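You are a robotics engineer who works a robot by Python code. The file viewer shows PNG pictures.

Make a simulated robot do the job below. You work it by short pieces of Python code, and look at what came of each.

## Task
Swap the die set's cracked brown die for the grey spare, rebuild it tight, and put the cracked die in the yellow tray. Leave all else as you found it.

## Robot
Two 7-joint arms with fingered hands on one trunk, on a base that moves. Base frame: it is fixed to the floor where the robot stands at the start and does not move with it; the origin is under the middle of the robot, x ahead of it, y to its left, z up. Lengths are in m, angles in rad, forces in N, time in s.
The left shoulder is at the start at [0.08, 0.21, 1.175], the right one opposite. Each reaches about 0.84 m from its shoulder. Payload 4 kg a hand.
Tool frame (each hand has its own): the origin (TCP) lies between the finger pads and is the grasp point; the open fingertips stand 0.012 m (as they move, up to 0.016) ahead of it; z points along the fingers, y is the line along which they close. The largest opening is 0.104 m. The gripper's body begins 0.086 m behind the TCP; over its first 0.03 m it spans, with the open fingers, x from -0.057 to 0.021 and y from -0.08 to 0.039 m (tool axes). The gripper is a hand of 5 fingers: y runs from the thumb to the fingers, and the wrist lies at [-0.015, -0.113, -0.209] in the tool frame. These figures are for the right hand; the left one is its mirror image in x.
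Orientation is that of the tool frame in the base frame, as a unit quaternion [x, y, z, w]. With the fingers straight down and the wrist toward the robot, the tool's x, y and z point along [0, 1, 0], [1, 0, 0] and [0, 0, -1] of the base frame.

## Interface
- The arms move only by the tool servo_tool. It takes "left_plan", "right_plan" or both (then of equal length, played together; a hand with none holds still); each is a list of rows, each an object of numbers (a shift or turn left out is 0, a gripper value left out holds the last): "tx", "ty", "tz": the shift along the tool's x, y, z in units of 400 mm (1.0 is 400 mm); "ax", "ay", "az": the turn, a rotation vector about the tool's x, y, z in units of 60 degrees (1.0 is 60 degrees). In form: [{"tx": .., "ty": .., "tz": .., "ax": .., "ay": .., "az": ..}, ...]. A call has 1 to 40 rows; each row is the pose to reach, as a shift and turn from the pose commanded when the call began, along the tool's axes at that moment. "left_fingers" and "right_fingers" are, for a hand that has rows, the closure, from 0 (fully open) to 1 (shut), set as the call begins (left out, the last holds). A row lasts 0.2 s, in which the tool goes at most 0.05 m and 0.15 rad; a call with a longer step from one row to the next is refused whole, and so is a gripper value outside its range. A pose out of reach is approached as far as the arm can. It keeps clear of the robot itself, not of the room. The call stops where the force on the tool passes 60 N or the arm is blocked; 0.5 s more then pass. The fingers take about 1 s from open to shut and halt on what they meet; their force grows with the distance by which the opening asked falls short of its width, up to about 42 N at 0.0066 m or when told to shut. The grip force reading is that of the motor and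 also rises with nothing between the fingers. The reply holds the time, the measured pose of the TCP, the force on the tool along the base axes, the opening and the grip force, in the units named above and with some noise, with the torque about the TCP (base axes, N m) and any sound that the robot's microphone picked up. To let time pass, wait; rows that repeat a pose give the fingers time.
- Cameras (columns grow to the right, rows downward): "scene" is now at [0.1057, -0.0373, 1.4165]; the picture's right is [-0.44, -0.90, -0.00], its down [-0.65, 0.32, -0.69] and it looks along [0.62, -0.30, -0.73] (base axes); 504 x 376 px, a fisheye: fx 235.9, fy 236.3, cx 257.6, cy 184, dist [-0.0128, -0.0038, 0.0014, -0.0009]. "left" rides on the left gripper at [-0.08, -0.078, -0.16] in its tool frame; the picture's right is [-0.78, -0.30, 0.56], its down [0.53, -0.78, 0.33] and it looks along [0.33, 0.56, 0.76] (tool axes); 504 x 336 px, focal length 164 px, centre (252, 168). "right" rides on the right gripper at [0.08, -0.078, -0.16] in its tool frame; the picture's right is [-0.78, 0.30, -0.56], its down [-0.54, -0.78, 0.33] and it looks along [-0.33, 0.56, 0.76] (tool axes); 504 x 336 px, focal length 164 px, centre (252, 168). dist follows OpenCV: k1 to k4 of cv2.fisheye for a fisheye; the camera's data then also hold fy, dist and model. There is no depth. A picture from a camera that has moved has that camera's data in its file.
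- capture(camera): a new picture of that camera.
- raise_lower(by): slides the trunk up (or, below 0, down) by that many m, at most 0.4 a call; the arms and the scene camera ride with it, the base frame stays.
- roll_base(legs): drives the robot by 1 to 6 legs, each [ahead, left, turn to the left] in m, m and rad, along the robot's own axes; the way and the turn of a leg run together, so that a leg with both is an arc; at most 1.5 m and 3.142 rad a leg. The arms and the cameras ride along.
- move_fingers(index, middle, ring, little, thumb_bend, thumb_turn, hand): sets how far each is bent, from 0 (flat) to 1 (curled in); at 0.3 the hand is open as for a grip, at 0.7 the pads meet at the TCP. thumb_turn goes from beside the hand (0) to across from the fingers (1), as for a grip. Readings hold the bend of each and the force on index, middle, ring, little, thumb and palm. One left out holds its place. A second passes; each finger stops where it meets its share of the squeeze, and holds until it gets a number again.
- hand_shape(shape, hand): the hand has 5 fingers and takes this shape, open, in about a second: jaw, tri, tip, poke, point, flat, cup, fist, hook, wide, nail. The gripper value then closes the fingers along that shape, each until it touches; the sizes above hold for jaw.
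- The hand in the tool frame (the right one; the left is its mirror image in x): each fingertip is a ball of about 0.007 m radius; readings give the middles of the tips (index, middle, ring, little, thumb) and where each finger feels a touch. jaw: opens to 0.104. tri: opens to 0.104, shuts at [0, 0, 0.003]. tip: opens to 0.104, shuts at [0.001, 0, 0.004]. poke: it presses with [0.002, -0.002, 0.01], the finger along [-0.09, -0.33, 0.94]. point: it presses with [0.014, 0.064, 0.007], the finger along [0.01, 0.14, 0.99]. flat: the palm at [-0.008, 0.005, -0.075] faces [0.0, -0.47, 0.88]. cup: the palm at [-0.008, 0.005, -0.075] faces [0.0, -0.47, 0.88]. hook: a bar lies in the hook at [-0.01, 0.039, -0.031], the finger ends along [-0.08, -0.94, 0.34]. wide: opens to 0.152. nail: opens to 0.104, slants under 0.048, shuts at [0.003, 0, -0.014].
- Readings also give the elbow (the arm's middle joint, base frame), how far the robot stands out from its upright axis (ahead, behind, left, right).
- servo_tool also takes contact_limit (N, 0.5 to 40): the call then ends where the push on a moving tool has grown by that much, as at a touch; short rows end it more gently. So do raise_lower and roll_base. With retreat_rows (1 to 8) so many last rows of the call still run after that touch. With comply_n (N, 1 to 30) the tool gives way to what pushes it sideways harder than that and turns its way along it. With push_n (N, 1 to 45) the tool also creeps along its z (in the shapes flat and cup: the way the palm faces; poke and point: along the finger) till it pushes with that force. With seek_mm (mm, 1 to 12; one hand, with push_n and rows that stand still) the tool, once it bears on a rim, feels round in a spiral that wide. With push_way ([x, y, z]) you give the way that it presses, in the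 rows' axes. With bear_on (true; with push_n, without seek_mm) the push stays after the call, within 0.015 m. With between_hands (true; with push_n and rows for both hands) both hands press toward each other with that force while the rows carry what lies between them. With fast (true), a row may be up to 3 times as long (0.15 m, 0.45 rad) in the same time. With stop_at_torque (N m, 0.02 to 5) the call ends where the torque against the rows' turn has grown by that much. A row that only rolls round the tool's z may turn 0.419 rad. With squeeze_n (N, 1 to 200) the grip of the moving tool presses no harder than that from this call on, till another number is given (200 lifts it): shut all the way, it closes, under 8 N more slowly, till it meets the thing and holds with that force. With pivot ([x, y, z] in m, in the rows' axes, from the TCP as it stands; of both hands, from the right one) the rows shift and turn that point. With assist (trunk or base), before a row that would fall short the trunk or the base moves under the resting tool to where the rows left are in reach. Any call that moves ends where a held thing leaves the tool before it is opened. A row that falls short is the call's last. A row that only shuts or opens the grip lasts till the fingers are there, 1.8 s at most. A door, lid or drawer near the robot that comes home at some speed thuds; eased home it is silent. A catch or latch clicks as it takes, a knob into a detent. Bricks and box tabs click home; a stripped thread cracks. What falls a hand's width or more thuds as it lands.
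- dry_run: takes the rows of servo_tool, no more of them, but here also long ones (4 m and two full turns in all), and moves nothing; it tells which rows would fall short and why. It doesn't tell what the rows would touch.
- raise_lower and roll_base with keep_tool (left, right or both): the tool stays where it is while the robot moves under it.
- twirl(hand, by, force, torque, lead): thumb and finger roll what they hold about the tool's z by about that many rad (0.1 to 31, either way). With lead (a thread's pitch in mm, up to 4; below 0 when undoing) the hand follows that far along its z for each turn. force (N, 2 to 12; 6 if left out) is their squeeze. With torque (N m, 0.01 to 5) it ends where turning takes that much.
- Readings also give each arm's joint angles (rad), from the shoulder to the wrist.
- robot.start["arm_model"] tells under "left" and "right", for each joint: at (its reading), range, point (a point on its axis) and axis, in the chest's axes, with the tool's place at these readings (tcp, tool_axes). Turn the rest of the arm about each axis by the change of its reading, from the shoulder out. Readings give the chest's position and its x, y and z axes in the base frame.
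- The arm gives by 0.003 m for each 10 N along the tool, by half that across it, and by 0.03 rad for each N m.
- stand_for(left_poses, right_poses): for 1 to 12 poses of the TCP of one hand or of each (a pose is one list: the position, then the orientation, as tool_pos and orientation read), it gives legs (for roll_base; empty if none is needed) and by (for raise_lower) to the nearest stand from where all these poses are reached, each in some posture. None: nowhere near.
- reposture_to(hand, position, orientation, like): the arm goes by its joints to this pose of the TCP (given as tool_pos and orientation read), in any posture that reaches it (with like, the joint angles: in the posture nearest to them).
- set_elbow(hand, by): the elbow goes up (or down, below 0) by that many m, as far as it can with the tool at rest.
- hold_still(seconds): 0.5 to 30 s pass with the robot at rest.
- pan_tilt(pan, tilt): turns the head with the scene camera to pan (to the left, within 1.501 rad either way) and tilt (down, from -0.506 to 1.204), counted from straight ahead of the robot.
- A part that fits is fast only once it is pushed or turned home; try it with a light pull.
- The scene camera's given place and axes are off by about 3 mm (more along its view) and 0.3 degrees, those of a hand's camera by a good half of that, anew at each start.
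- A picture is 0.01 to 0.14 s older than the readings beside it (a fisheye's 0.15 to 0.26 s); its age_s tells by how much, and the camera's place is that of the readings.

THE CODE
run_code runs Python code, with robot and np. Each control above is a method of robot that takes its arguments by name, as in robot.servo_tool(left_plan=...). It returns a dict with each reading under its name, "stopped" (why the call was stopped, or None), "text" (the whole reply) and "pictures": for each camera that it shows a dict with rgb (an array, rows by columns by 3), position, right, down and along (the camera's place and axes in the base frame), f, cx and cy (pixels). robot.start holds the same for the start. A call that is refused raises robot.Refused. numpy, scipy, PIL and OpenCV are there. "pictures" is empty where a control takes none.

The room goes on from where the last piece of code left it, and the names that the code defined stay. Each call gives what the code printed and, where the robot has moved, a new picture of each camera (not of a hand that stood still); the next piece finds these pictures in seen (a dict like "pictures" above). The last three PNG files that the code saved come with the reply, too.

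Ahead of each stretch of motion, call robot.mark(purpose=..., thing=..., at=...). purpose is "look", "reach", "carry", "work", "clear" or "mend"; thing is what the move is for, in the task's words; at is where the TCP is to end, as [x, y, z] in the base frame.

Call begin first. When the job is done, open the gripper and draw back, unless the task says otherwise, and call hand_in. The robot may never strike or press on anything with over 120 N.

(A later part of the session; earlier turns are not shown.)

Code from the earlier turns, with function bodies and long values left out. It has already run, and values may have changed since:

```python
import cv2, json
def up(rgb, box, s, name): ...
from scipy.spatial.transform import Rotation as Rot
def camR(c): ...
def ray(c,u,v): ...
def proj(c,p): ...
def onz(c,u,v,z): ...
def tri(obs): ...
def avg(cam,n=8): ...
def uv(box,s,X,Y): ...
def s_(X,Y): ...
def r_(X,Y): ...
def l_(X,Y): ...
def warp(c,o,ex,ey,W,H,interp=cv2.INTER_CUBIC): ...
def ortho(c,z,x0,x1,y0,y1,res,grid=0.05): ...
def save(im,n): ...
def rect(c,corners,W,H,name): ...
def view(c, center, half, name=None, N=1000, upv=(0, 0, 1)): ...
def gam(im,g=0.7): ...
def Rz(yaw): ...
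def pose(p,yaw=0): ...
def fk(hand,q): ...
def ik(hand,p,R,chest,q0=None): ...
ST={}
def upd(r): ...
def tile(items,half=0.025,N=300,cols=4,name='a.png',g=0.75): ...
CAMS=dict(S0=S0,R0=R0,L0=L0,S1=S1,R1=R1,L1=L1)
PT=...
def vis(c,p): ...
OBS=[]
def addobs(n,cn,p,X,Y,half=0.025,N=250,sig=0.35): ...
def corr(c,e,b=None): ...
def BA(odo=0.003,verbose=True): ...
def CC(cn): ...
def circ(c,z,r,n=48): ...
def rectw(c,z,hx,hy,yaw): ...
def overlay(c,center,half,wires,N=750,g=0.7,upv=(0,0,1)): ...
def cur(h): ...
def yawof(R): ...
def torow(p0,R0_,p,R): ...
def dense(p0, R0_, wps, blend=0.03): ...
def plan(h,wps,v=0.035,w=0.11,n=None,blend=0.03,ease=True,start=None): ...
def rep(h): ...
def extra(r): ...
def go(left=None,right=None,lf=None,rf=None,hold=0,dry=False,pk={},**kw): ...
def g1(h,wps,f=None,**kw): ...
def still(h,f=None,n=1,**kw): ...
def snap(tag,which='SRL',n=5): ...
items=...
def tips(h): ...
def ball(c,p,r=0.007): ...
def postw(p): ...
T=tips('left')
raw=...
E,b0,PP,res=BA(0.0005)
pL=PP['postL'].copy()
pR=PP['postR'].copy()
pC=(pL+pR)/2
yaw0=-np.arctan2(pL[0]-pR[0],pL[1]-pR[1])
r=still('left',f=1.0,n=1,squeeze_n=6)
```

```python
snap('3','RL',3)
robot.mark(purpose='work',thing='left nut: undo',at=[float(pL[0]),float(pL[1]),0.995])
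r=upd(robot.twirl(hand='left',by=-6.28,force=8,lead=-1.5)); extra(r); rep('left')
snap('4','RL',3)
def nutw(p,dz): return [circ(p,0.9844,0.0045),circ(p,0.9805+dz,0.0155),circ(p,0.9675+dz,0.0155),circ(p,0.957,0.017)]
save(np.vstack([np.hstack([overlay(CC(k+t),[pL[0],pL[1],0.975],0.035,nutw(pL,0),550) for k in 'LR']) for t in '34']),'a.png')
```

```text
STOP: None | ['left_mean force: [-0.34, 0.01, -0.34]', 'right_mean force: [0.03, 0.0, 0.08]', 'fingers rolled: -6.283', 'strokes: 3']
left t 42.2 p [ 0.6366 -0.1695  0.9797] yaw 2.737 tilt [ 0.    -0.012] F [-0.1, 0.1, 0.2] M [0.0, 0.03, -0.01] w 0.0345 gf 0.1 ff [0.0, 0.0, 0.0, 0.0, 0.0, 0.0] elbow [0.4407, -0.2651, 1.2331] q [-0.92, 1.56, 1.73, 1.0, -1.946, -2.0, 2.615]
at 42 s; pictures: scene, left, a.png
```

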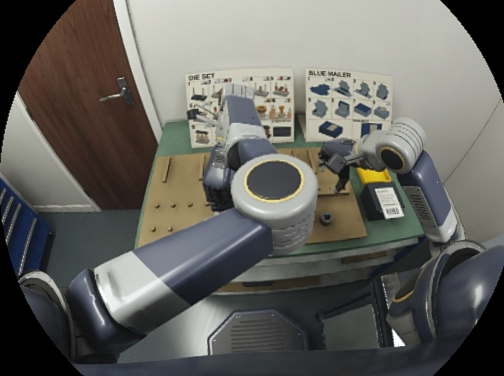

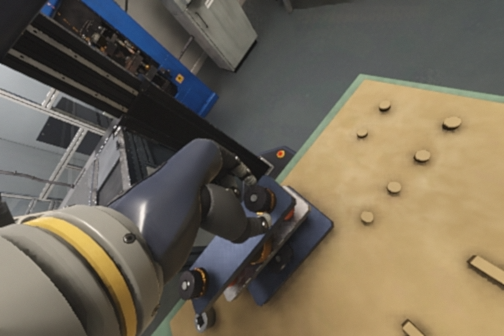

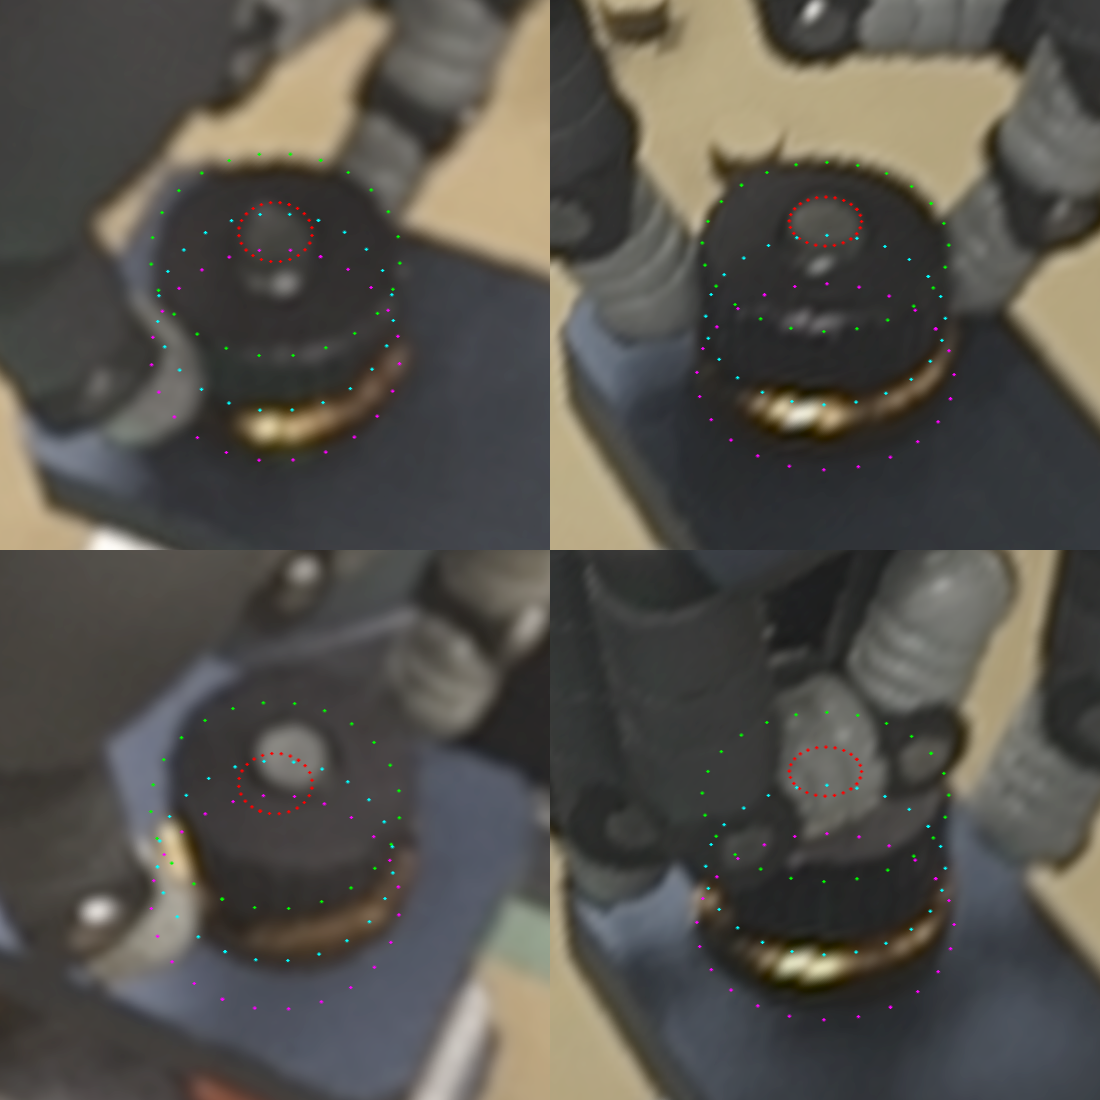

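```python
a=view(CC('R3'),[pL[0],pL[1],0.972],0.025,N=700); b=view(CC('R4'),[pL[0],pL[1],0.972],0.025,N=700)
im=np.hstack([gam(a['rgb'],0.5),gam(b['rgb'],0.5)]).astype(np.uint8).copy()
d=np.array(CC('R3')['position'])-pL; d[2]=0; d/=np.linalg.norm(d)
for z in np.arange(0.956,0.986,0.002):
    q=proj(a,np.r_[pL[:2],z]+d*0.0155); y=int(q[1])
    for x in (340,1040): cv2.line(im,(x,y),(x+20,y),(255,0,0),1); cv2.putText(im,'%.0f'%(z*1000),(x+22,y+4),0,0.35,(255,255,0),1)
save(im,'a.png')
for n in PP: PT[n]=list(PP[n])
items=[(CAMS[cn],PT[n],n+' '+cn) for n in ('postL','postR','peg1','peg2','peg3','peg5') for cn in ('L3','L4')]
tile(items,half=0.02,N=250,cols=6,name='b.png')
```

```text
at 42 s; pictures: a.png, b.png
```

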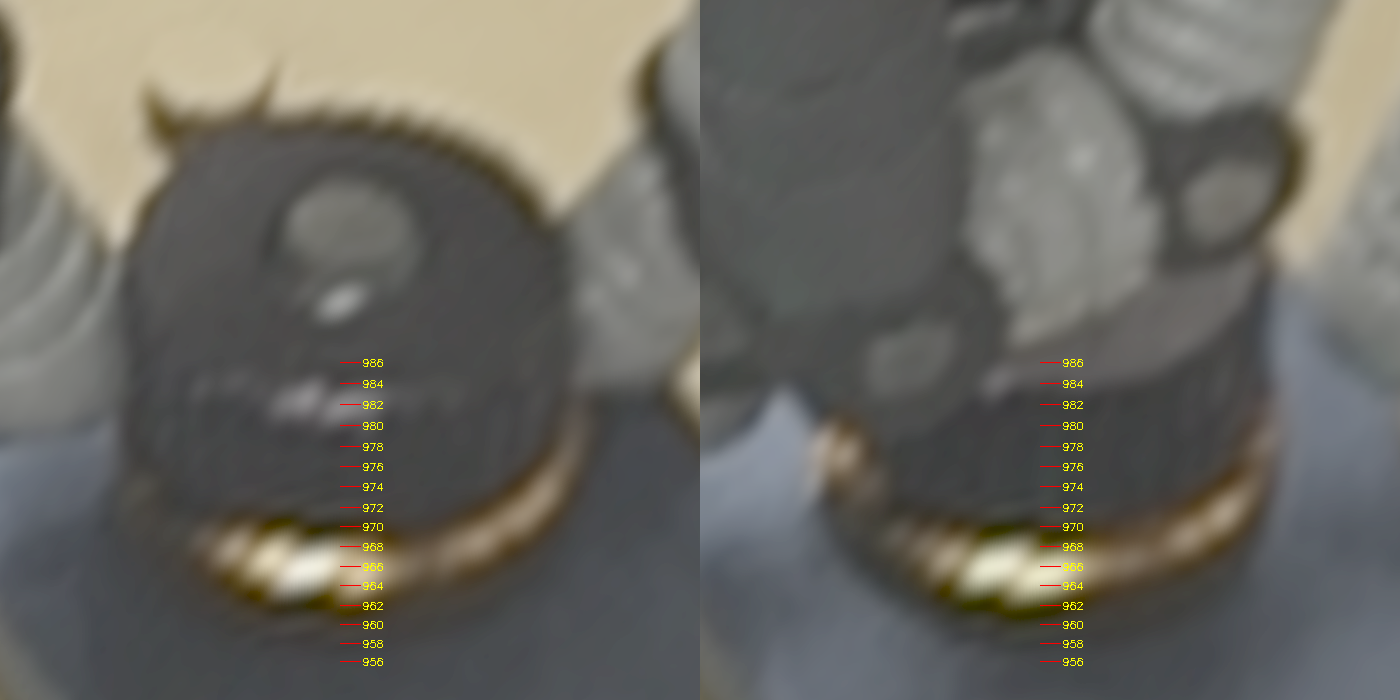

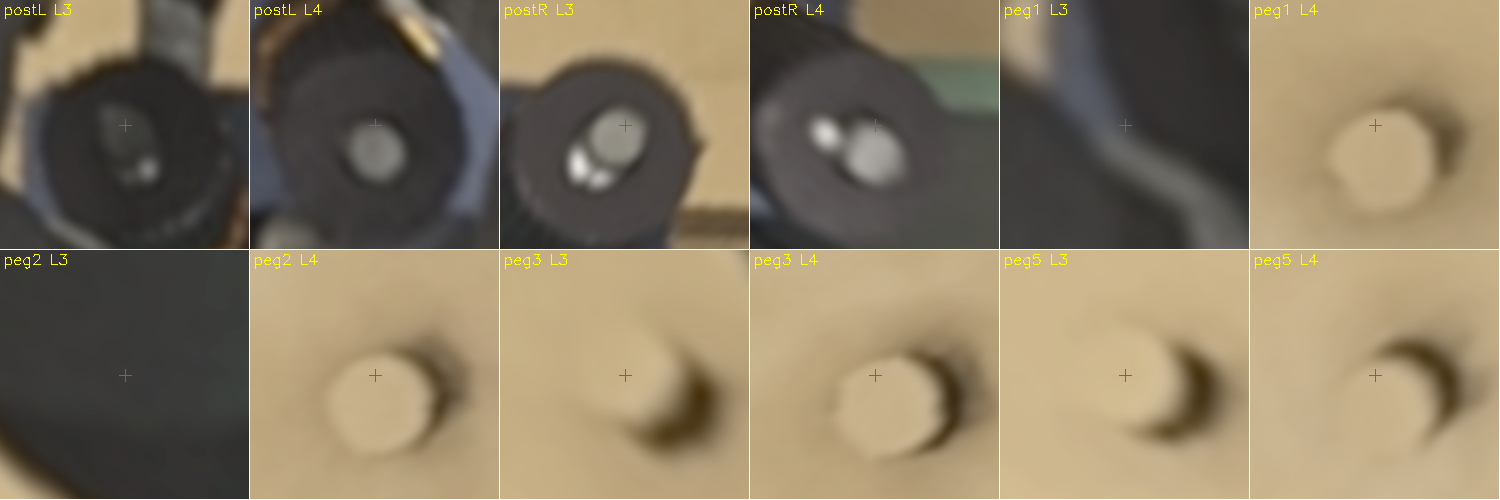

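```python
raw=dict(postL=dict(L4=(127,151)),postR=dict(L3=(118,136),L4=(125,153)),peg1=dict(L4=(132,160)),peg2=dict(L4=(129,154)),peg3=dict(L4=(138,157),L3=(129,123)),peg5=dict(L3=(127,127),L4=(137,160)))
for n,d in raw.items():
    for cn,(X,Y) in d.items(): addobs(n,cn,PT[n],X,Y,half=0.02)
E,b0,PP,res=BA(0.0005)
for o,r_2 in zip(OBS,res[:2*len(OBS)].reshape(-1,2)):
    if np.abs(r_2).max()>1.5: print(o[0],o[1],r_2*0.35)
for i in range(4):
    r=robot.capture(camera='left'); c=r['pictures']['left']; print(c['position'],c['along'],r.get('left_tool_pos'))
```

```text
cost 25.638987623377286 68 base [-0.0001  0.     -0.      0.      0.     -0.    ]
S [ 0.0013  0.0024  0.0032 -0.0049  0.0024  0.0072]
R [-0.0012 -0.0003 -0.0021 -0.0019  0.0023  0.0029]
L [ 0.0004  0.0003 -0.0027 -0.      0.0013 -0.0001]
h1 [ 0.7298 -0.4372  0.8316] [0.0006 0.0006 0.0018]
h2 [ 0.7282 -0.4769  0.8322] [0.0006 0.0006 0.0018]
hsq [ 0.7267 -0.5619  0.832 ] [0.001 0.001 0.002]
peg1 [ 0.7176 -0.1018  0.8228] [0.0004 0.0005 0.0022]
peg2 [ 0.7191 -0.0421  0.8227] [0.0004 0.0005 0.002 ]
peg3 [0.7205 0.0181 0.8234] [0.0004 0.0006 0.002 ]
peg5 [0.6306 0.0199 0.8241] [0.0004 0.0006 0.0019]
pinF [ 0.6002 -0.2392  0.8705] [0.0004 0.0003 0.0017]
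postL [ 0.6358 -0.1684  0.9854] [0.0002 0.0002 0.0015]
postR [ 0.6322 -0.3123  0.9851] [0.0003 0.0003 0.0015]
spare [ 0.6187 -0.4747  0.8382] [0.0006 0.0006 0.0018]
h1 R1 [-0.3477  0.5615]
spare R1 [0.091 0.653]
postR L2 [ 0.565  -0.3286]
[ 0.7375 -0.1237  1.1404] [-0.6417 -0.0954 -0.761 ] None
[ 0.7375 -0.1237  1.1404] [-0.6417 -0.0954 -0.761 ] None
[ 0.7375 -0.1237  1.1404] [-0.6417 -0.0954 -0.761 ] None
[ 0.7375 -0.1237  1.1404] [-0.6417 -0.0954 -0.761 ] None
at 42 s; pictures: none, as the robot has not moved
```

```python
pL=PP['postL'].copy(); pR=PP['postR'].copy(); pC=(pL+pR)/2; yaw0=-np.arctan2(pL[0]-pR[0],pL[1]-pR[1])
r=upd(robot.twirl(hand='left',by=-18.85,force=6,lead=-1.75)); extra(r); rep('left')
snap('5','RL',3)
def nutw(p,dz): return [circ(p,0.9854,0.0045),circ(p,0.9815+dz,0.0155),circ(p,0.9695+dz,0.0155),circ(p,0.958,0.017)]
save(np.hstack([overlay(CC(k+'5'),[pL[0],pL[1],0.98],0.035,nutw(pL,0.007),700,g=0.55) for k in 'LR']),'a.png')
```

```text
STOP: None | ['left_mean force: [0.04, -0.01, 0.11]', 'right_mean force: [-0.06, 0.19, -0.07]', 'fingers rolled: -5.76', 'strokes: 7']
left t 108.8 p [ 0.6367 -0.1692  0.9816] yaw 2.737 tilt [-0.005  0.004] F [1.1, -0.2, 0.9] M [0.01, -0.01, 0.02] w 0.0333 gf 0.1 ff [0.0, 0.0, 0.0, 0.1, 0.0, 0.1] elbow [0.4373, -0.2675, 1.2373] q [-0.911, 1.559, 1.737, 0.979, -1.958, -2.004, 2.63]
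at 109 s; pictures: scene, a.png
```

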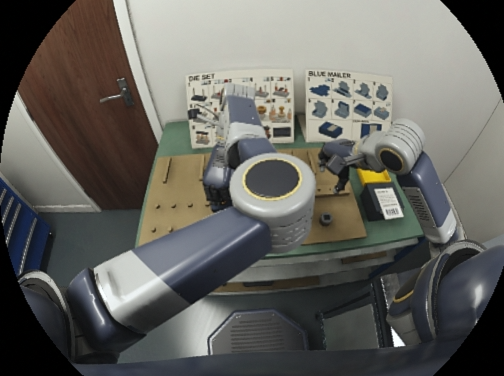

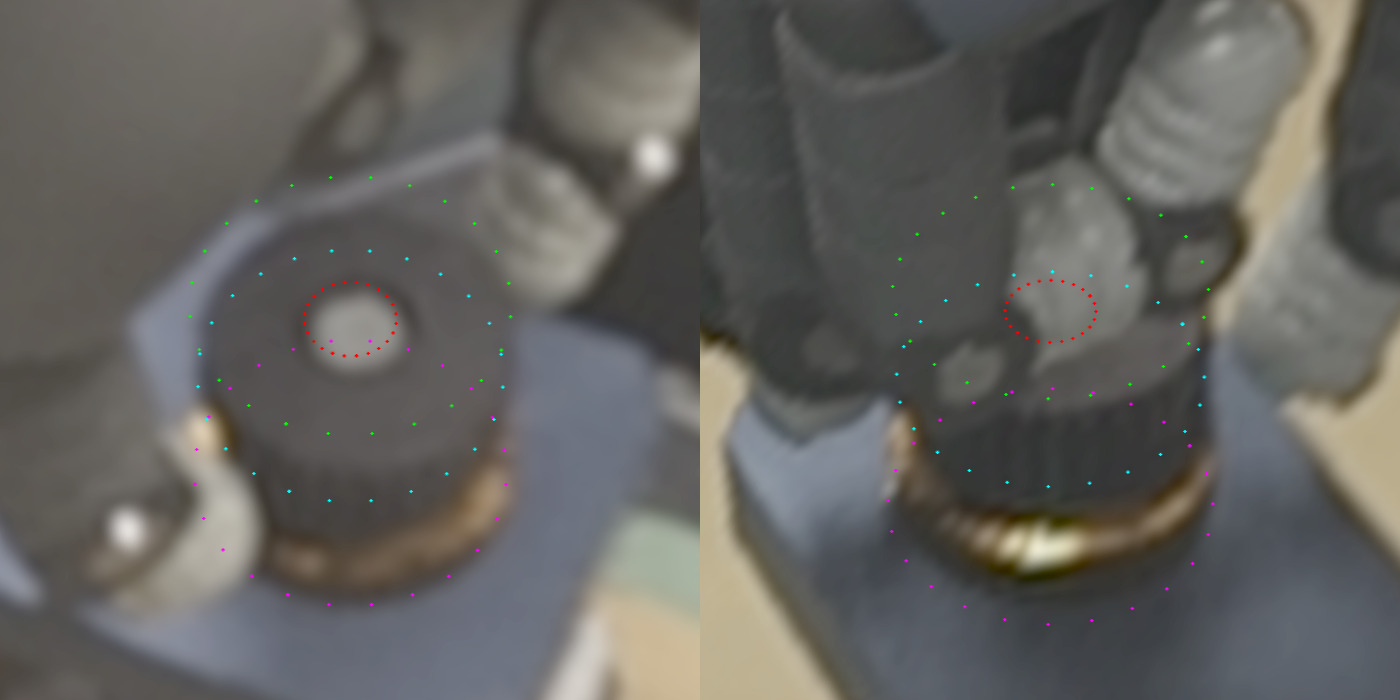

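```python
print([l for l in r['text'].split('\n') if 'allow' in l or 'twirl' in l or 'stop' in l]); print(r['text'][-400:])
ch=np.array(ST['chest position'])
for h,pp,ys,qs in (('left',pL,np.arange(-2.4,1.7,0.4),[-0.757,0.433,0.492,2.026,-0.11,-1.765,-0.215]),('right',pR,np.arange(-1.6,2.5,0.4),ST['right_joint angles'])):
    for y in ys:
        q,ep,er,mg=ik(h,np.array([pp[0],pp[1],0.985]),Rz(y).as_matrix(),ch,np.array(qs)); print(h,round(y,1),np.round(q,2),round(ep,4),round(mg,2),np.round(fk(h,q)[2][3]+ch,2))
p,R=cur('left')
def rollrows(ang,step=0.3,dz=0.0,ease=True):
    n=max(1,int(np.ceil(abs(ang)/step*(1.2 if ease else 1)))); t=np.arange(1,n+1)/n
    if ease: t=0.5*t+0.5*(3*t**2-2*t**3)
    return [dict(az=float(ang*x/(np.pi/3)),tz=float(-dz*x/0.4)) for x in t]
d=robot.dry_run(left_plan=rollrows(2.737+1.5)); print(d['text'])
```

```text
[]
, -1.152, 2.178, 0.927, -1.641, 0.485]
right_elbow: [0.3688, -0.6668, 1.0725]
trunk travel left (down, up): [-0.612, 0.228]
robot x, y, heading: [0.1905, -0.221, -0.004]
stands out: [0.595, 0.27, 0.299, 0.52]
chest position: [0.1951, -0.2261, 1.2361]
chest axes: [[1.0, -0.0015, -0.0025], [0.0015, 1.0, 0.0014], [0.0025, -0.0015, 1.0]]
head pan, tilt: [-0.082, 0.922]
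fingers rolled: -5.76
strokes: 7
left -2.4 [ 0.41  1.34 -1.4   1.23  1.94 -1.67 -1.56] 0.0 0.34 [0.53 0.12 1.16]
left -2.0 [ 0.49  1.09 -1.12  1.41  1.62 -1.66 -1.16] 0.0 0.35 [0.49 0.13 1.09]
left -1.6 [ 0.54  0.9  -0.98  1.61  1.33 -1.63 -0.79] 0.0 0.38 [0.46 0.12 1.04]
left -1.2 [ 0.36  0.64 -0.64  1.8   0.89 -1.74 -0.52] 0.0001 0.27 [0.42 0.06 0.99]
left -0.8 [-0.09  0.46 -0.15  1.94  0.4  -1.81 -0.35] 0.0001 0.2 [ 0.39 -0.02  0.96]
left -0.4 [-1.27  0.79  1.19  2.02 -0.47 -1.65 -0.65] 0.0 0.36 [ 0.32 -0.22  1.02]
left -0.0 [-1.31  0.66  1.    2.   -0.67 -1.61 -0.08] 0.0 0.39 [ 0.3  -0.19  0.99]
left 0.4 [-1.39  0.74  1.    1.9  -1.02 -1.59  0.34] 0.0 0.42 [ 0.29 -0.21  1.01]
left 0.8 [-1.45  0.93  1.12  1.74 -1.39 -1.56  0.71] 0.0 0.42 [ 0.28 -0.25  1.05]
left 1.2 [-1.43  1.15  1.28  1.54 -1.73 -1.56  1.12] 0.0 0.44 [ 0.29 -0.29  1.11]
left 1.6 [-1.32  1.39  1.49  1.35 -2.02 -1.61  1.56] 0.0 0.4 [ 0.32 -0.3   1.18]
right -1.6 [-1.3   1.23  1.34  1.45 -1.85 -1.69  1.42] 0.0 0.32 [ 0.33 -0.16  1.13]
right -1.2 [-1.36  1.    1.14  1.64 -1.57 -1.67  1.02] 0.0 0.34 [ 0.31 -0.19  1.07]
right -0.8 [-1.29  0.72  0.89  1.83 -1.18 -1.74  0.68] 0.0001 0.26 [ 0.31 -0.25  1.  ]
right -0.4 [ 0.43  1.59 -1.76  1.98  0.92 -1.64  1.99] 0.0 0.36 [ 0.54 -0.58  1.25]
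right -0.0 [ 0.63  1.5  -1.71  2.07  0.79 -1.42  1.53] 0.0 0.5 [ 0.5  -0.63  1.22]
right 0.4 [ 0.82  1.25 -1.56  2.07  0.81 -1.29  0.86] 0.0 0.5 [ 0.45 -0.66  1.14]
right 0.8 [ 0.9   1.18 -1.49  1.98  1.09 -1.17  0.24] 0.0 0.59 [ 0.43 -0.66  1.12]
right 1.2 [ 0.88  1.21 -1.45  1.82  1.45 -1.16 -0.34] 0.0 0.74 [ 0.43 -0.66  1.13]
right 1.6 [ 0.79  1.26 -1.44  1.64  1.74 -1.27 -0.84] 0.0 0.74 [ 0.46 -0.65  1.14]
right 2.0 [ 0.66  1.35 -1.47  1.44  1.95 -1.43 -1.26] 0.0 0.58 [ 0.49 -0.63  1.17]
right 2.4 [ 0.51  1.45 -1.57  1.27  2.1  -1.59 -1.65] 0.0 0.42 [ 0.52 -0.6   1.2 ]
left hand would fall short: row 7, 8, 9, 10, 11, 12, 13, 14, 15, 16, 17 (row 7: the arm would meet the other arm; short by 0.0 m and 0.244 rad; another posture of the arm reaches the last pose; with assist the robot looks for a place from which the rows are in reach)
left fingertips at the last pose, as now bent (base frame): [[0.639, -0.192, 0.978], [0.646, -0.164, 1.029], [0.662, -0.16, 1.038], [0.673, -0.158, 1.044], [0.635, -0.143, 0.979]]
at 109 s; pictures: scene
```

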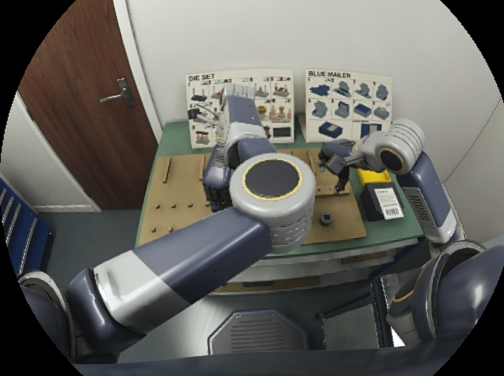

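```python
def yawplan(h,p_end,yaw_from,yaw_to,n,lift_first=None):
    p0,R0_=cur(h); t=np.arange(1,n+1)/n; t=0.4*t+0.6*(3*t**2-2*t**3); rows=[]
    tilt=(R0_*Rz(yaw_from).inv()).as_rotvec()
    for x in t:
        R=Rot.from_rotvec(tilt*(1-x))*Rz(yaw_from+(yaw_to-yaw_from)*x)
        p=p0+(np.array(p_end)-p0)*x
        if lift_first is not None: p[2]=p0[2]+(p_end[2]-p0[2])*min(1,x*lift_first)
        rows.append(torow(p0,R0_,p,R))
    return rows
y0=yawof(cur('left')[1])
rowsL=yawplan('left',[pL[0],pL[1],1.003],y0,-0.35,28,lift_first=5)
rowsR=plan('right',[([0.62,-0.50,1.04],0.4)]); rowsR+= [rowsR[-1]]*(len(rowsL)-len(rowsR))
print(robot.dry_run(left_plan=rowsL,right_plan=rowsR)['text'])
```

```text
every row is in reach
left fingertips at the last pose, as now bent (base frame): [[0.659, -0.176, 1.0], [0.635, -0.158, 1.051], [0.638, -0.141, 1.06], [0.641, -0.131, 1.066], [0.613, -0.159, 1.001]]
right fingertips at the last pose, as now bent (base frame): [[0.65, -0.488, 1.036], [0.62, -0.51, 1.087], [0.623, -0.526, 1.095], [0.626, -0.536, 1.102], [0.588, -0.513, 1.037]]
at 109 s; pictures: scene
```

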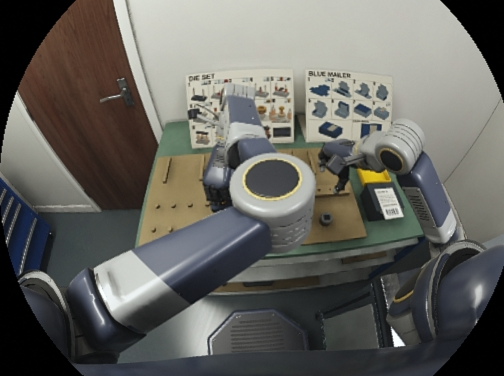

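```python
yy=-0.35; ax=np.array([0.6363,-0.1684]); RC=0.0112
def ydir(y): return np.array([np.cos(y),np.sin(y)])
pe=np.r_[ax+ydir(yy)*(RC-0.0333),1.001]
rowsL=yawplan('left',pe,y0,yy,28,lift_first=6)
robot.mark(purpose='work',thing='left nut: spin it up the thread with a fingertip',at=[float(x) for x in pe])
r=upd(robot.servo_tool(left_plan=rowsL,right_plan=rowsR,left_fingers=0.5)); extra(r); rep('left'); rep('right')
print(tips('left')[0], ST['left_fingertips'])
snap('6','RL',3)
T=tips('left')
save(np.hstack([overlay(CC(k+'6'),[pL[0],pL[1],0.985],0.035,nutw(pL,0.0035)+[ball(CC(k+'6'),T[0],0.0065)],700,g=0.55) for k in 'LR']),'a.png')
```

```text
STOP: None | ["left joints allow a turn about the tool's z of: [2.269, -3.491]", "right joints allow a turn about the tool's z of: [0.698, -1.047]"]
left t 114.8 p [ 0.6161 -0.1605  1.002 ] yaw -0.345 tilt [0.004 0.001] F [0.3, 1.0, -1.6] M [0.01, -0.02, -0.03] w 0.0505 gf 0.0 ff [0.0, 0.0, 0.0, 0.1, 0.0, 0.0] elbow [0.2954, -0.3155, 1.2197] q [-1.422, 1.522, 1.653, 2.122, -0.894, -1.227, -1.168]
right t 114.8 p [ 0.6194 -0.5015  1.0392] yaw 0.399 tilt [-0.001  0.003] F [0.7, 0.5, -0.6] M [0.0, -0.02, -0.01] w 0.0512 gf 0.1 ff [0.0, 0.1, 0.1, 0.1, 0.1, 0.1] elbow [0.315, -0.6758, 1.0648] q [1.318, 0.993, -1.086, 2.051, 1.15, -1.567, 0.045]
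[ 0.648  -0.1723  0.9978] [[-0.0003, 0.034, 0.0043], [0.0085, -0.0036, -0.0474], [0.025, -0.0072, -0.0559], [0.0361, -0.0071, -0.0614], [0.0011, -0.0335, 0.0027]]
at 115 s; pictures: scene, right, left, a.png
```

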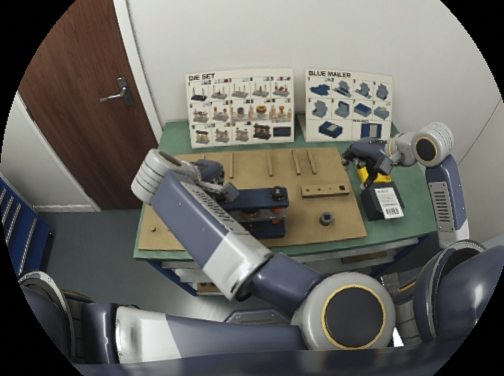

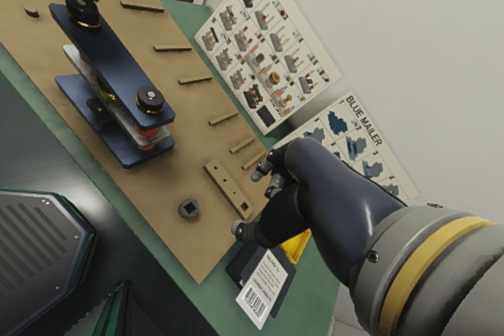

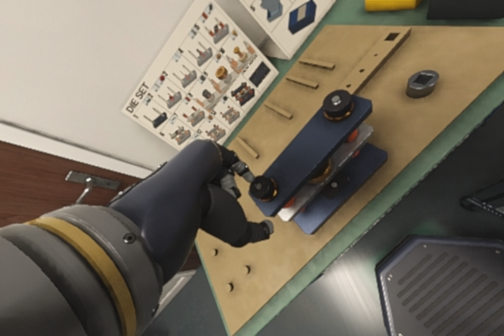

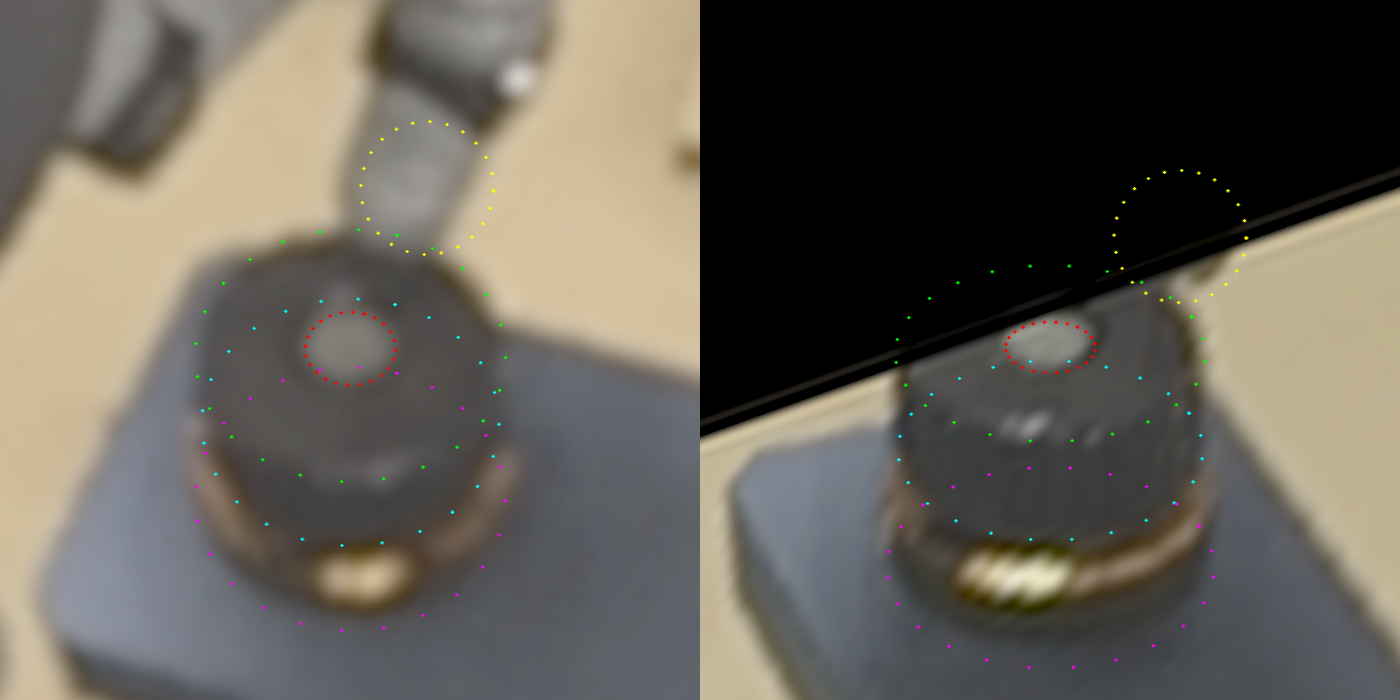

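```python
r=upd(robot.set_elbow(hand='left',by=-0.25)); extra(r); rep('left')
g1('left',[(np.r_[pe[:2],0.9965],yy)],contact_limit=3)
r=still('left',n=6,push_n=3.5); print(ST['left_fingertips'])
```

```text
left t 116.9 p [ 0.6157 -0.1602  1.0018] yaw -0.344 tilt [0.005 0.003] F [0.0, 0.5, 0.0] M [0.01, 0.01, 0.03] w 0.0506 gf 0.1 ff [0.0, 0.1, 0.0, 0.1, 0.1, 0.1] elbow [0.3323, -0.1531, 0.9779] q [-1.066, 0.565, 0.831, 2.121, -0.319, -1.824, -0.358]
STOP: None | ['left_touch: [[-0.0028, 0.0361, 0.0124], -, -, -, -]', "left joints allow a turn about the tool's z of: [0.524, -3.491]"]
left t 117.7 p [ 0.6159 -0.1598  0.9969] yaw -0.355 tilt [ 0.    -0.007] F [-0.6, 0.6, 1.5] M [-0.02, -0.05, 0.02] w 0.05 gf 0.1 ff [1.4, 0.0, 0.0, 0.0, 0.0, 0.0] elbow [0.3281, -0.1515, 0.9731] q [-1.072, 0.552, 0.846, 2.117, -0.295, -1.812, -0.358]
STOP: None | ['left_mean force: [0.17, 0.62, 2.81]', 'left_touch: [[-0.0032, 0.0349, 0.0118], -, -, -, -]', 'right_mean force: [-0.23, 0.13, -0.07]', "left joints allow a turn about the tool's z of: [0.524, -3.491]"]
left t 119.0 p [ 0.6158 -0.1596  0.9965] yaw -0.353 tilt [ 0.004 -0.009] F [1.4, 1.1, 2.7] M [-0.02, -0.08, 0.04] w 0.052 gf 0.0 ff [3.1, 0.0, 0.0, 0.0, 0.1, 0.0] elbow [0.3273, -0.1523, 0.9718] q [-1.075, 0.546, 0.848, 2.121, -0.291, -1.806, -0.353]
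[[-0.0003, 0.034, 0.0043], [0.0085, -0.0036, -0.0474], [0.025, -0.0072, -0.0559], [0.0361, -0.0071, -0.0614], [0.0011, -0.0335, 0.0027]]
at 119 s; pictures: scene, left
```

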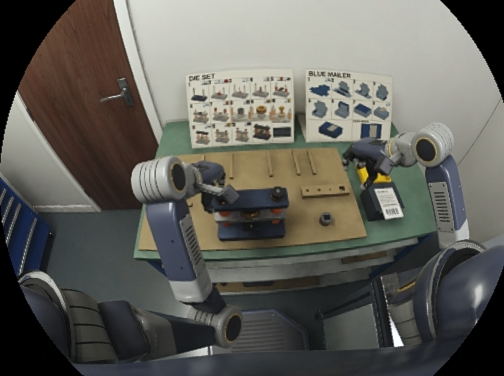

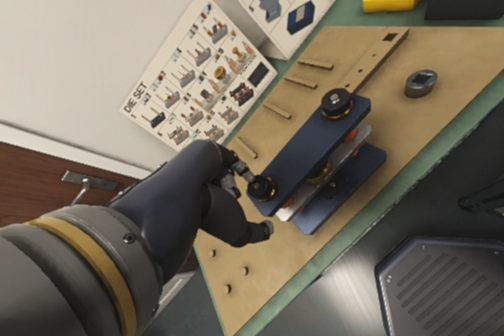

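```python
def crank(h,axis,turns,tipoff,rc=0.0118,per=13,pitch=0.0015,push=3.5,**kw):
    # turns>0: anticlockwise from above (undo)
    p0,R0_=cur(h); c=(p0+R0_.apply(tipoff))[:2]; d=c-axis; a0=np.arctan2(d[1],d[0]); r0=np.linalg.norm(d)
    n=int(round(abs(turns)*per)); rows=[]
    for i in range(1,n+1):
        a=a0+2*np.pi*turns*i/n; rr=r0+(rc-r0)*min(1,i/3)
        p=p0+np.r_[axis+rr*np.array([np.cos(a),np.sin(a)])-c,pitch*turns*i/n]
        rows.append(torow(p0,R0_,p,R0_))
    r=upd(robot.servo_tool(**{h+'_plan':rows},push_n=push,**kw)); extra(r); rep(h); print('r0 %.4f dz %.4f'%(r0,cur(h)[0][2]-p0[2])); return r
tipL=np.array([-0.0015,0.035,0.012])
r=crank('left',ax,2,tipL)
snap('7','RL',3)
save(np.hstack([overlay(CC(k+'7'),[pL[0],pL[1],0.985],0.035,nutw(pL,0.0035),700,g=0.55) for k in 'LR']),'a.png')
```

```text
STOP: None | ["left joints allow a turn about the tool's z of: [0.524, -3.491]"]
left t 124.8 p [ 0.6151 -0.1591  0.9974] yaw -0.358 tilt [-0.004 -0.005] F [0.3, -0.1, 0.6] M [0.02, 0.01, 0.01] w 0.0557 gf 0.0 ff [0.0, 0.1, 0.0, 0.1, 0.0, 0.0] elbow [0.3322, -0.1464, 0.9748] q [-1.047, 0.538, 0.819, 2.119, -0.278, -1.824, -0.344]
r0 0.0128 dz 0.0009
at 125 s; pictures: scene, left, a.png
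```

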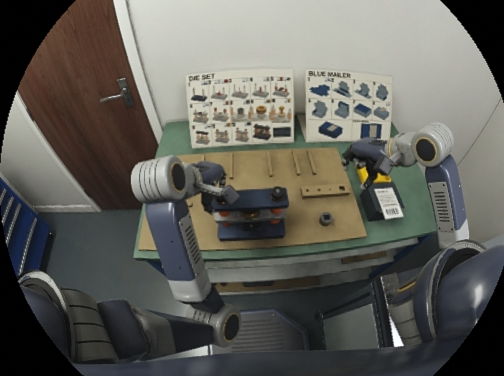

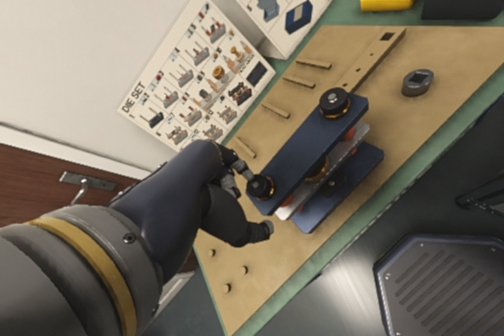

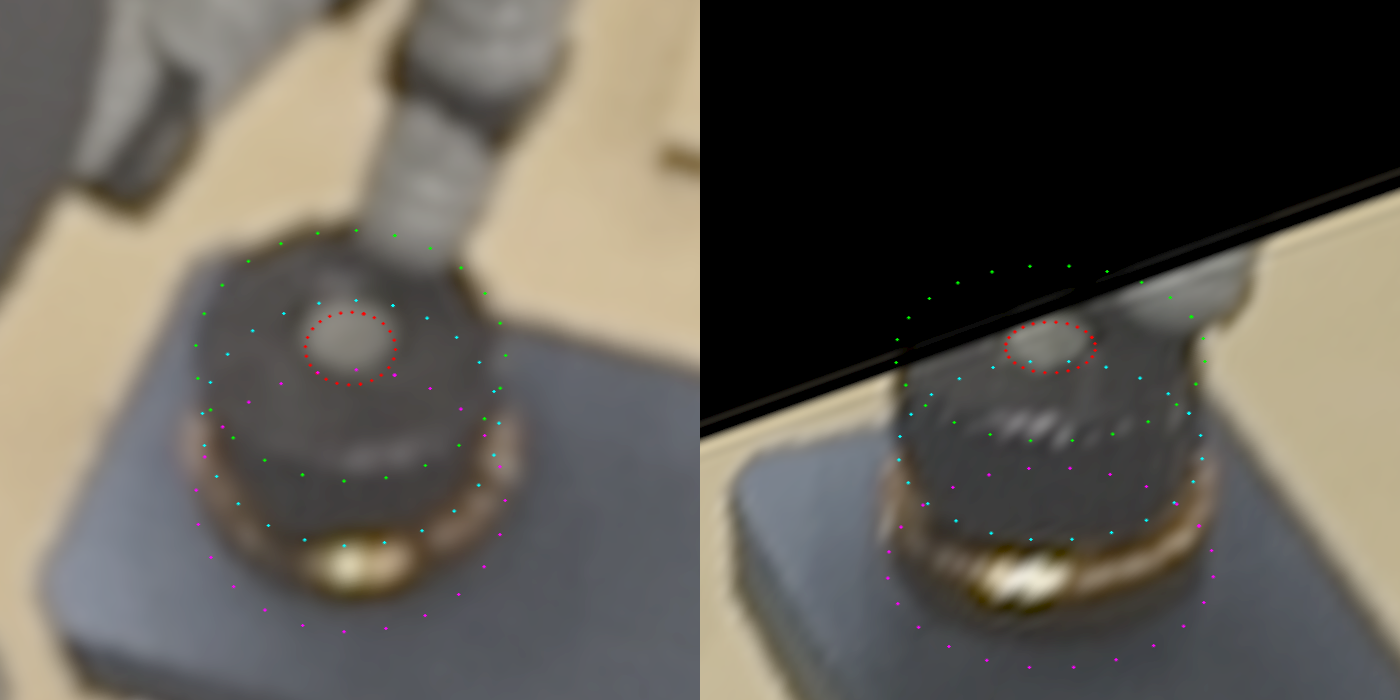

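```python
robot.mark(purpose='work',thing='left nut: undo',at=[float(ax[0]),float(ax[1]),0.995])
p,_=cur('left')
g1('left',[(np.r_[ax,p[2]+0.004],yy),(np.r_[ax,0.9825],yy)],f=0.56,pk=dict(v=0.012,blend=0.004))
print(robot.dry_run(left_plan=rollrows(1.5))['text'])
print(robot.dry_run(left_plan=rollrows(-1.5))['text'])
```

```text
STOP: None | ["left joints allow a turn about the tool's z of: [0.698, -3.491]"]
left t 126.3 p [ 0.6358 -0.1692  0.9823] yaw -0.350 tilt [-0.005 -0.003] F [1.3, 0.0, 0.0] M [0.02, -0.03, -0.01] w 0.0452 gf 0.0 ff [0.1, 0.0, 0.0, 0.1, 0.1, 0.0] elbow [0.3336, -0.1444, 0.9708] q [-1.033, 0.541, 0.812, 2.026, -0.276, -1.738, -0.316]
every row is in reach
left fingertips at the last pose, as now bent (base frame): [[0.628, -0.198, 0.978], [0.645, -0.169, 1.029], [0.662, -0.169, 1.037], [0.673, -0.171, 1.044], [0.645, -0.139, 0.979]]
every row is in reach
left fingertips at the last pose, as now bent (base frame): [[0.648, -0.142, 0.978], [0.627, -0.168, 1.029], [0.61, -0.165, 1.037], [0.6, -0.162, 1.044], [0.623, -0.198, 0.979]]
at 126 s; pictures: scene, left
```

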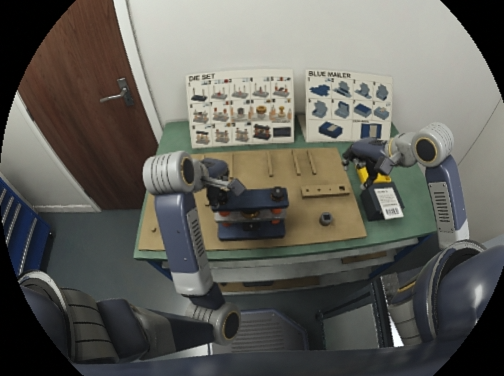

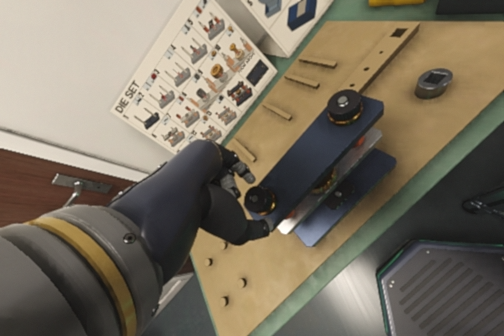

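```python
r=upd(robot.raise_lower(by=0.04,keep_tool='both')); extra(r); rep('left')
def rollplan(h,p_end,y_to,step=0.36,lead_rows=1,tail=0):
    # first row(s) stand still (fingers), then a roll about the tool's z; the shift is spread over the way
    p0,R0_=cur(h); y0=yawof(R0_); ang=y_to-y0
    n=max(2,int(np.ceil(abs(ang)/step*1.22))); t=np.arange(1,n+1)/n; t=0.55*t+0.45*(3*t**2-2*t**3)
    tilt=(R0_*Rz(y0).inv()).as_rotvec(); rows=[dict(tx=0.0)]*lead_rows
    for x in t:
        rows.append(torow(p0,R0_,p0+(np.array(p_end)-p0)*x,Rot.from_rotvec(tilt*(1-x))*Rz(y0+ang*x)))
    return rows+[rows[-1]]*tail
def brief(h,r,tag=''):
    p,R=cur(h); print(tag,'t',ST['time_s'],'stop',r['stopped'],'p',p,'yaw %.2f'%yawof(R),'F',r.get(h+'_mean force',ST[h+'_force']),'M',ST[h+'_moment'],'w',ST[h+'_gripper_width'],'ff',ST[h+'_finger forces'][0],ST[h+'_finger forces'][4],'touch',r.get(h+'_touch'),'el',np.round(ST[h+'_elbow'],2),[l for l in r['text'].split('\n') if 'sound' in l or 'short' in l])
rows=rollplan('left',np.r_[ax,0.9825],-1.8,lead_rows=0)
try:
    r=upd(robot.servo_tool(left_plan=rows,left_fingers=0.58)); brief('left',r,'back')
    r=upd(robot.servo_tool(left_plan=rollplan('left',np.r_[ax,0.9842],0.9,tail=2),left_fingers=1.0,squeeze_n=8)); brief('left',r,'turn')
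except robot.Refused as e: print('refused',e)
```

```text
left t 127.7 p [ 0.6375 -0.1699  0.9816] yaw -0.350 tilt [-0.005 -0.003] F [0.4, 0.3, -0.2] M [-0.03, 0.0, 0.01] w 0.0452 gf 0.0 ff [0.0, 0.0, 0.1, 0.0, 0.0, 0.0] elbow [0.306, -0.115, 0.9956] q [-1.1, 0.403, 0.873, 1.991, -0.194, -1.602, -0.251]
back t 129.5 stop None p [ 0.635  -0.167   0.9829] yaw -1.80 F [-0.3, 0.4, -0.6] M [0.02, -0.03, 0.0] w 0.0446 ff 0.0 0.1 touch None el [ 0.43 -0.01  1.03] []
turn t 133.1 stop None p [ 0.6366 -0.1695  0.9838] yaw 0.90 F [1.82, -2.73, 0.07] M [-0.01, -0.02, -0.01] w 0.0282 ff 6.7 8.2 touch [[0.0001, 0.016, 0.0031], None, None, None, [-0.001, -0.0141, 0.0028]] el [ 0.36 -0.11  1.01] []
at 133 s; pictures: scene, left
```

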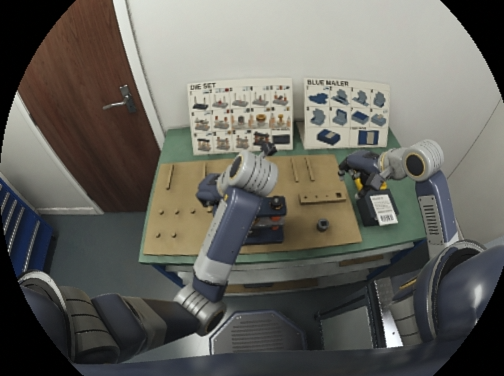

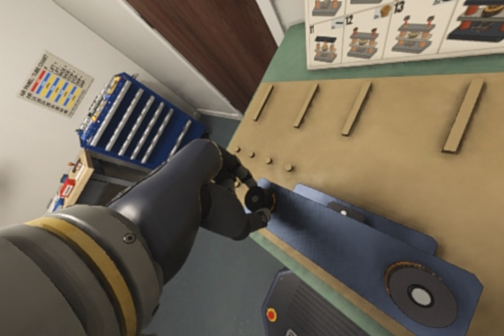

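```python
def shift(h,d,n=2,tail=2,**kw):
    p0,R0_=cur(h); rows=[torow(p0,R0_,p0+np.array(d)*(i+1)/n,R0_) for i in range(n)]
    r=upd(robot.servo_tool(**{h+'_plan':rows+[rows[-1]]*tail},**kw)); brief(h,r,'shift'); return r
r=shift('left',[0,0,0.002])
snap('8','RL',3)
save(np.hstack([overlay(CC(k+'8'),[pL[0],pL[1],0.985],0.035,nutw(pL,0.0035),700,g=0.55) for k in 'LR']),'a.png')
```

```text
shift t 134.1 stop None p [ 0.6364 -0.1693  0.9851] yaw 0.90 F [2.54, -2.75, -4.12] M [0.0, 0.0, -0.03] w 0.0285 ff 6.3 7.4 touch [[-0.0007, 0.0164, 0.0043], None, None, None, [-0.0015, -0.015, 0.0022]] el [ 0.36 -0.11  1.01] []
at 134 s; pictures: scene, a.png
```

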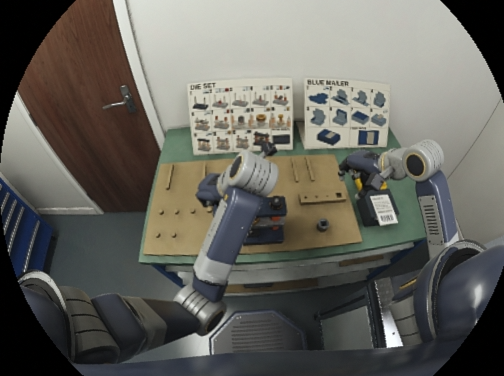

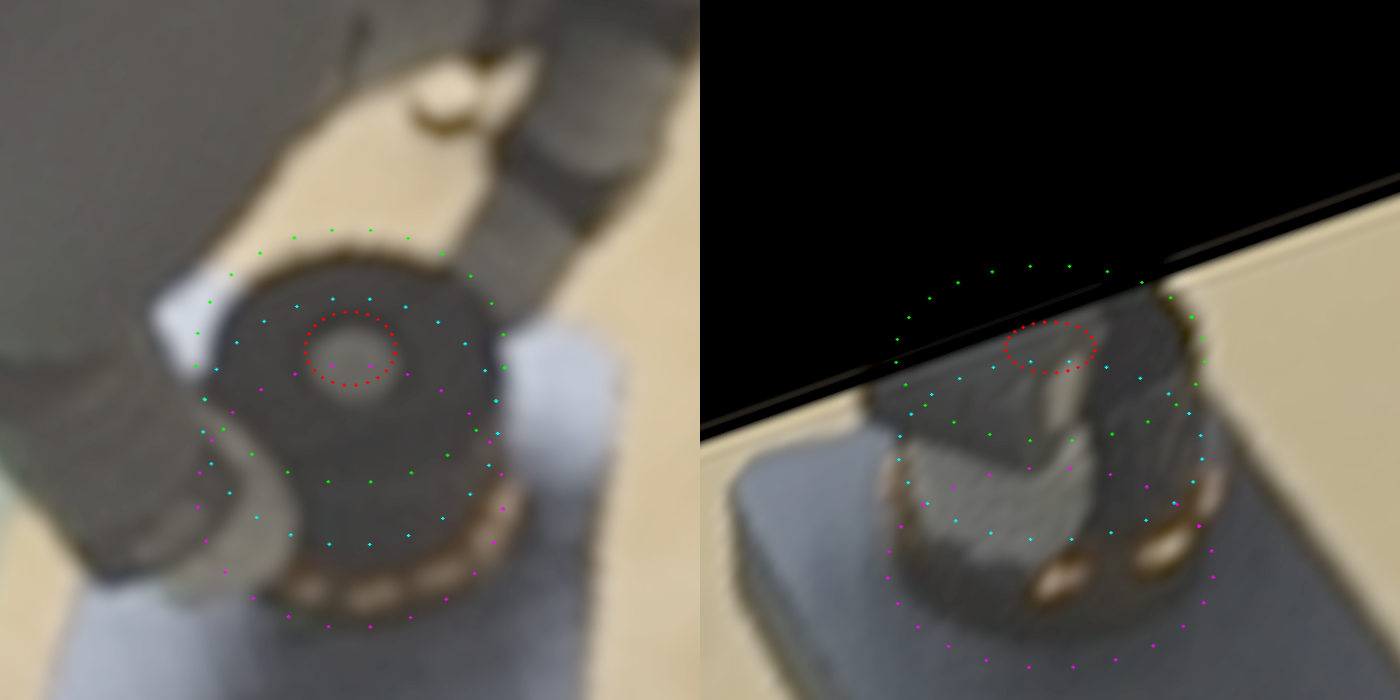

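```python
def undo(h,axis,z,ya,yb,nmax,pitch=0.0015,pull=0.0018,fo=0.58,sq=8,first_back=True):
    # z: grip height now; returns (free, z)
    for i in range(nmax):
        if i>0 or first_back:
            r=upd(robot.servo_tool(**{h+'_plan':rollplan(h,np.r_[axis,z],ya),h+'_fingers':fo}))
            if r['stopped']: brief(h,r,'back'); return None,z
        zb=cur(h)[0][2]; dz=pitch*abs(yb-yawof(cur(h)[1]))/2/np.pi
        r=upd(robot.servo_tool(**{h+'_plan':rollplan(h,np.r_[axis,zb+dz+pull],yb,tail=2),h+'_fingers':1.0},squeeze_n=sq)); brief(h,r,'turn%d zb %.4f'%(i,zb))
        z+=dz
        if r['stopped']: return None,z
        if r[h+'_mean force'][2]>-1.2:
            r=shift(h,[0,0,0.002])
            if r[h+'_mean force'][2]>-1.5: return True,z
    return False,z
axL=np.array([0.6368,-0.1692])
free,zg=undo('left',axL,0.9835,-1.8,0.9,5); print(free,zg)
snap('9','RL',3)
save(np.hstack([overlay(CC(k+'9'),[pL[0],pL[1],0.985],0.035,nutw(pL,0.0075),700,g=0.55) for k in 'LR']),'a.png')
```

```text
turn0 zb 0.9855 t 143.1 stop None p [ 0.636  -0.1696  0.9867] yaw 0.90 F [-0.31, 1.67, -0.57] M [0.03, -0.01, -0.02] w 0.0266 ff 6.7 6.5 touch [[0.0, 0.0157, 0.0035], None, None, None, [0.0016, -0.0148, 0.004]] el [ 0.36 -0.12  1.01] []
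shift t 144.0 stop None p [ 0.636  -0.1689  0.9878] yaw 0.90 F [-0.69, -0.14, -5.84] M [-0.01, -0.02, -0.03] w 0.0265 ff 6.1 6.5 touch [[-0.0006, 0.0157, 0.0034], None, None, None, [-0.0004, -0.0157, 0.0023]] el [ 0.36 -0.13  1.01] []
turn1 zb 0.9849 t 152.7 stop None p [ 0.6372 -0.1669  0.9868] yaw 0.90 F [0.54, 2.81, -3.36] M [0.03, 0.03, -0.04] w 0.0253 ff 9.0 6.4 touch [[0.0017, 0.0143, 0.0045], None, None, None, [0.0002, -0.0155, 0.0031]] el [ 0.36 -0.11  1.01] []
turn2 zb 0.9861 t 161.5 stop None p [ 0.637  -0.1681  0.9873] yaw 0.91 F [1.0, 3.21, -2.51] M [-0.01, -0.01, -0.01] w 0.0225 ff 8.9 5.5 touch [[-0.0006, 0.0153, 0.0037], None, None, None, [-0.0002, -0.0155, 0.0034]] el [ 0.36 -0.12  1.01] []
turn3 zb 0.9872 t 169.1 stop None p [ 0.6375 -0.1694  0.9885] yaw 0.91 F [-1.4, 2.59, -0.46] M [0.01, 0.01, -0.01] w 0.0262 ff 7.6 7.1 touch [[0.0002, 0.0158, 0.0037], None, None, None, [-0.0015, -0.0161, 0.0033]] el [ 0.36 -0.12  1.01] []
shift t 169.9 stop None p [ 0.6364 -0.1694  0.9905] yaw 0.91 F [-0.71, 2.11, -1.49] M [0.02, 0.05, -0.03] w 0.026 ff 7.1 6.6 touch [[0.0001, 0.0145, 0.0043], None, None, None, [0.0, -0.0163, 0.0039]] el [ 0.35 -0.12  1.01] []
True 0.9860838972579443
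at 170 s; pictures: scene, left, a.png
```

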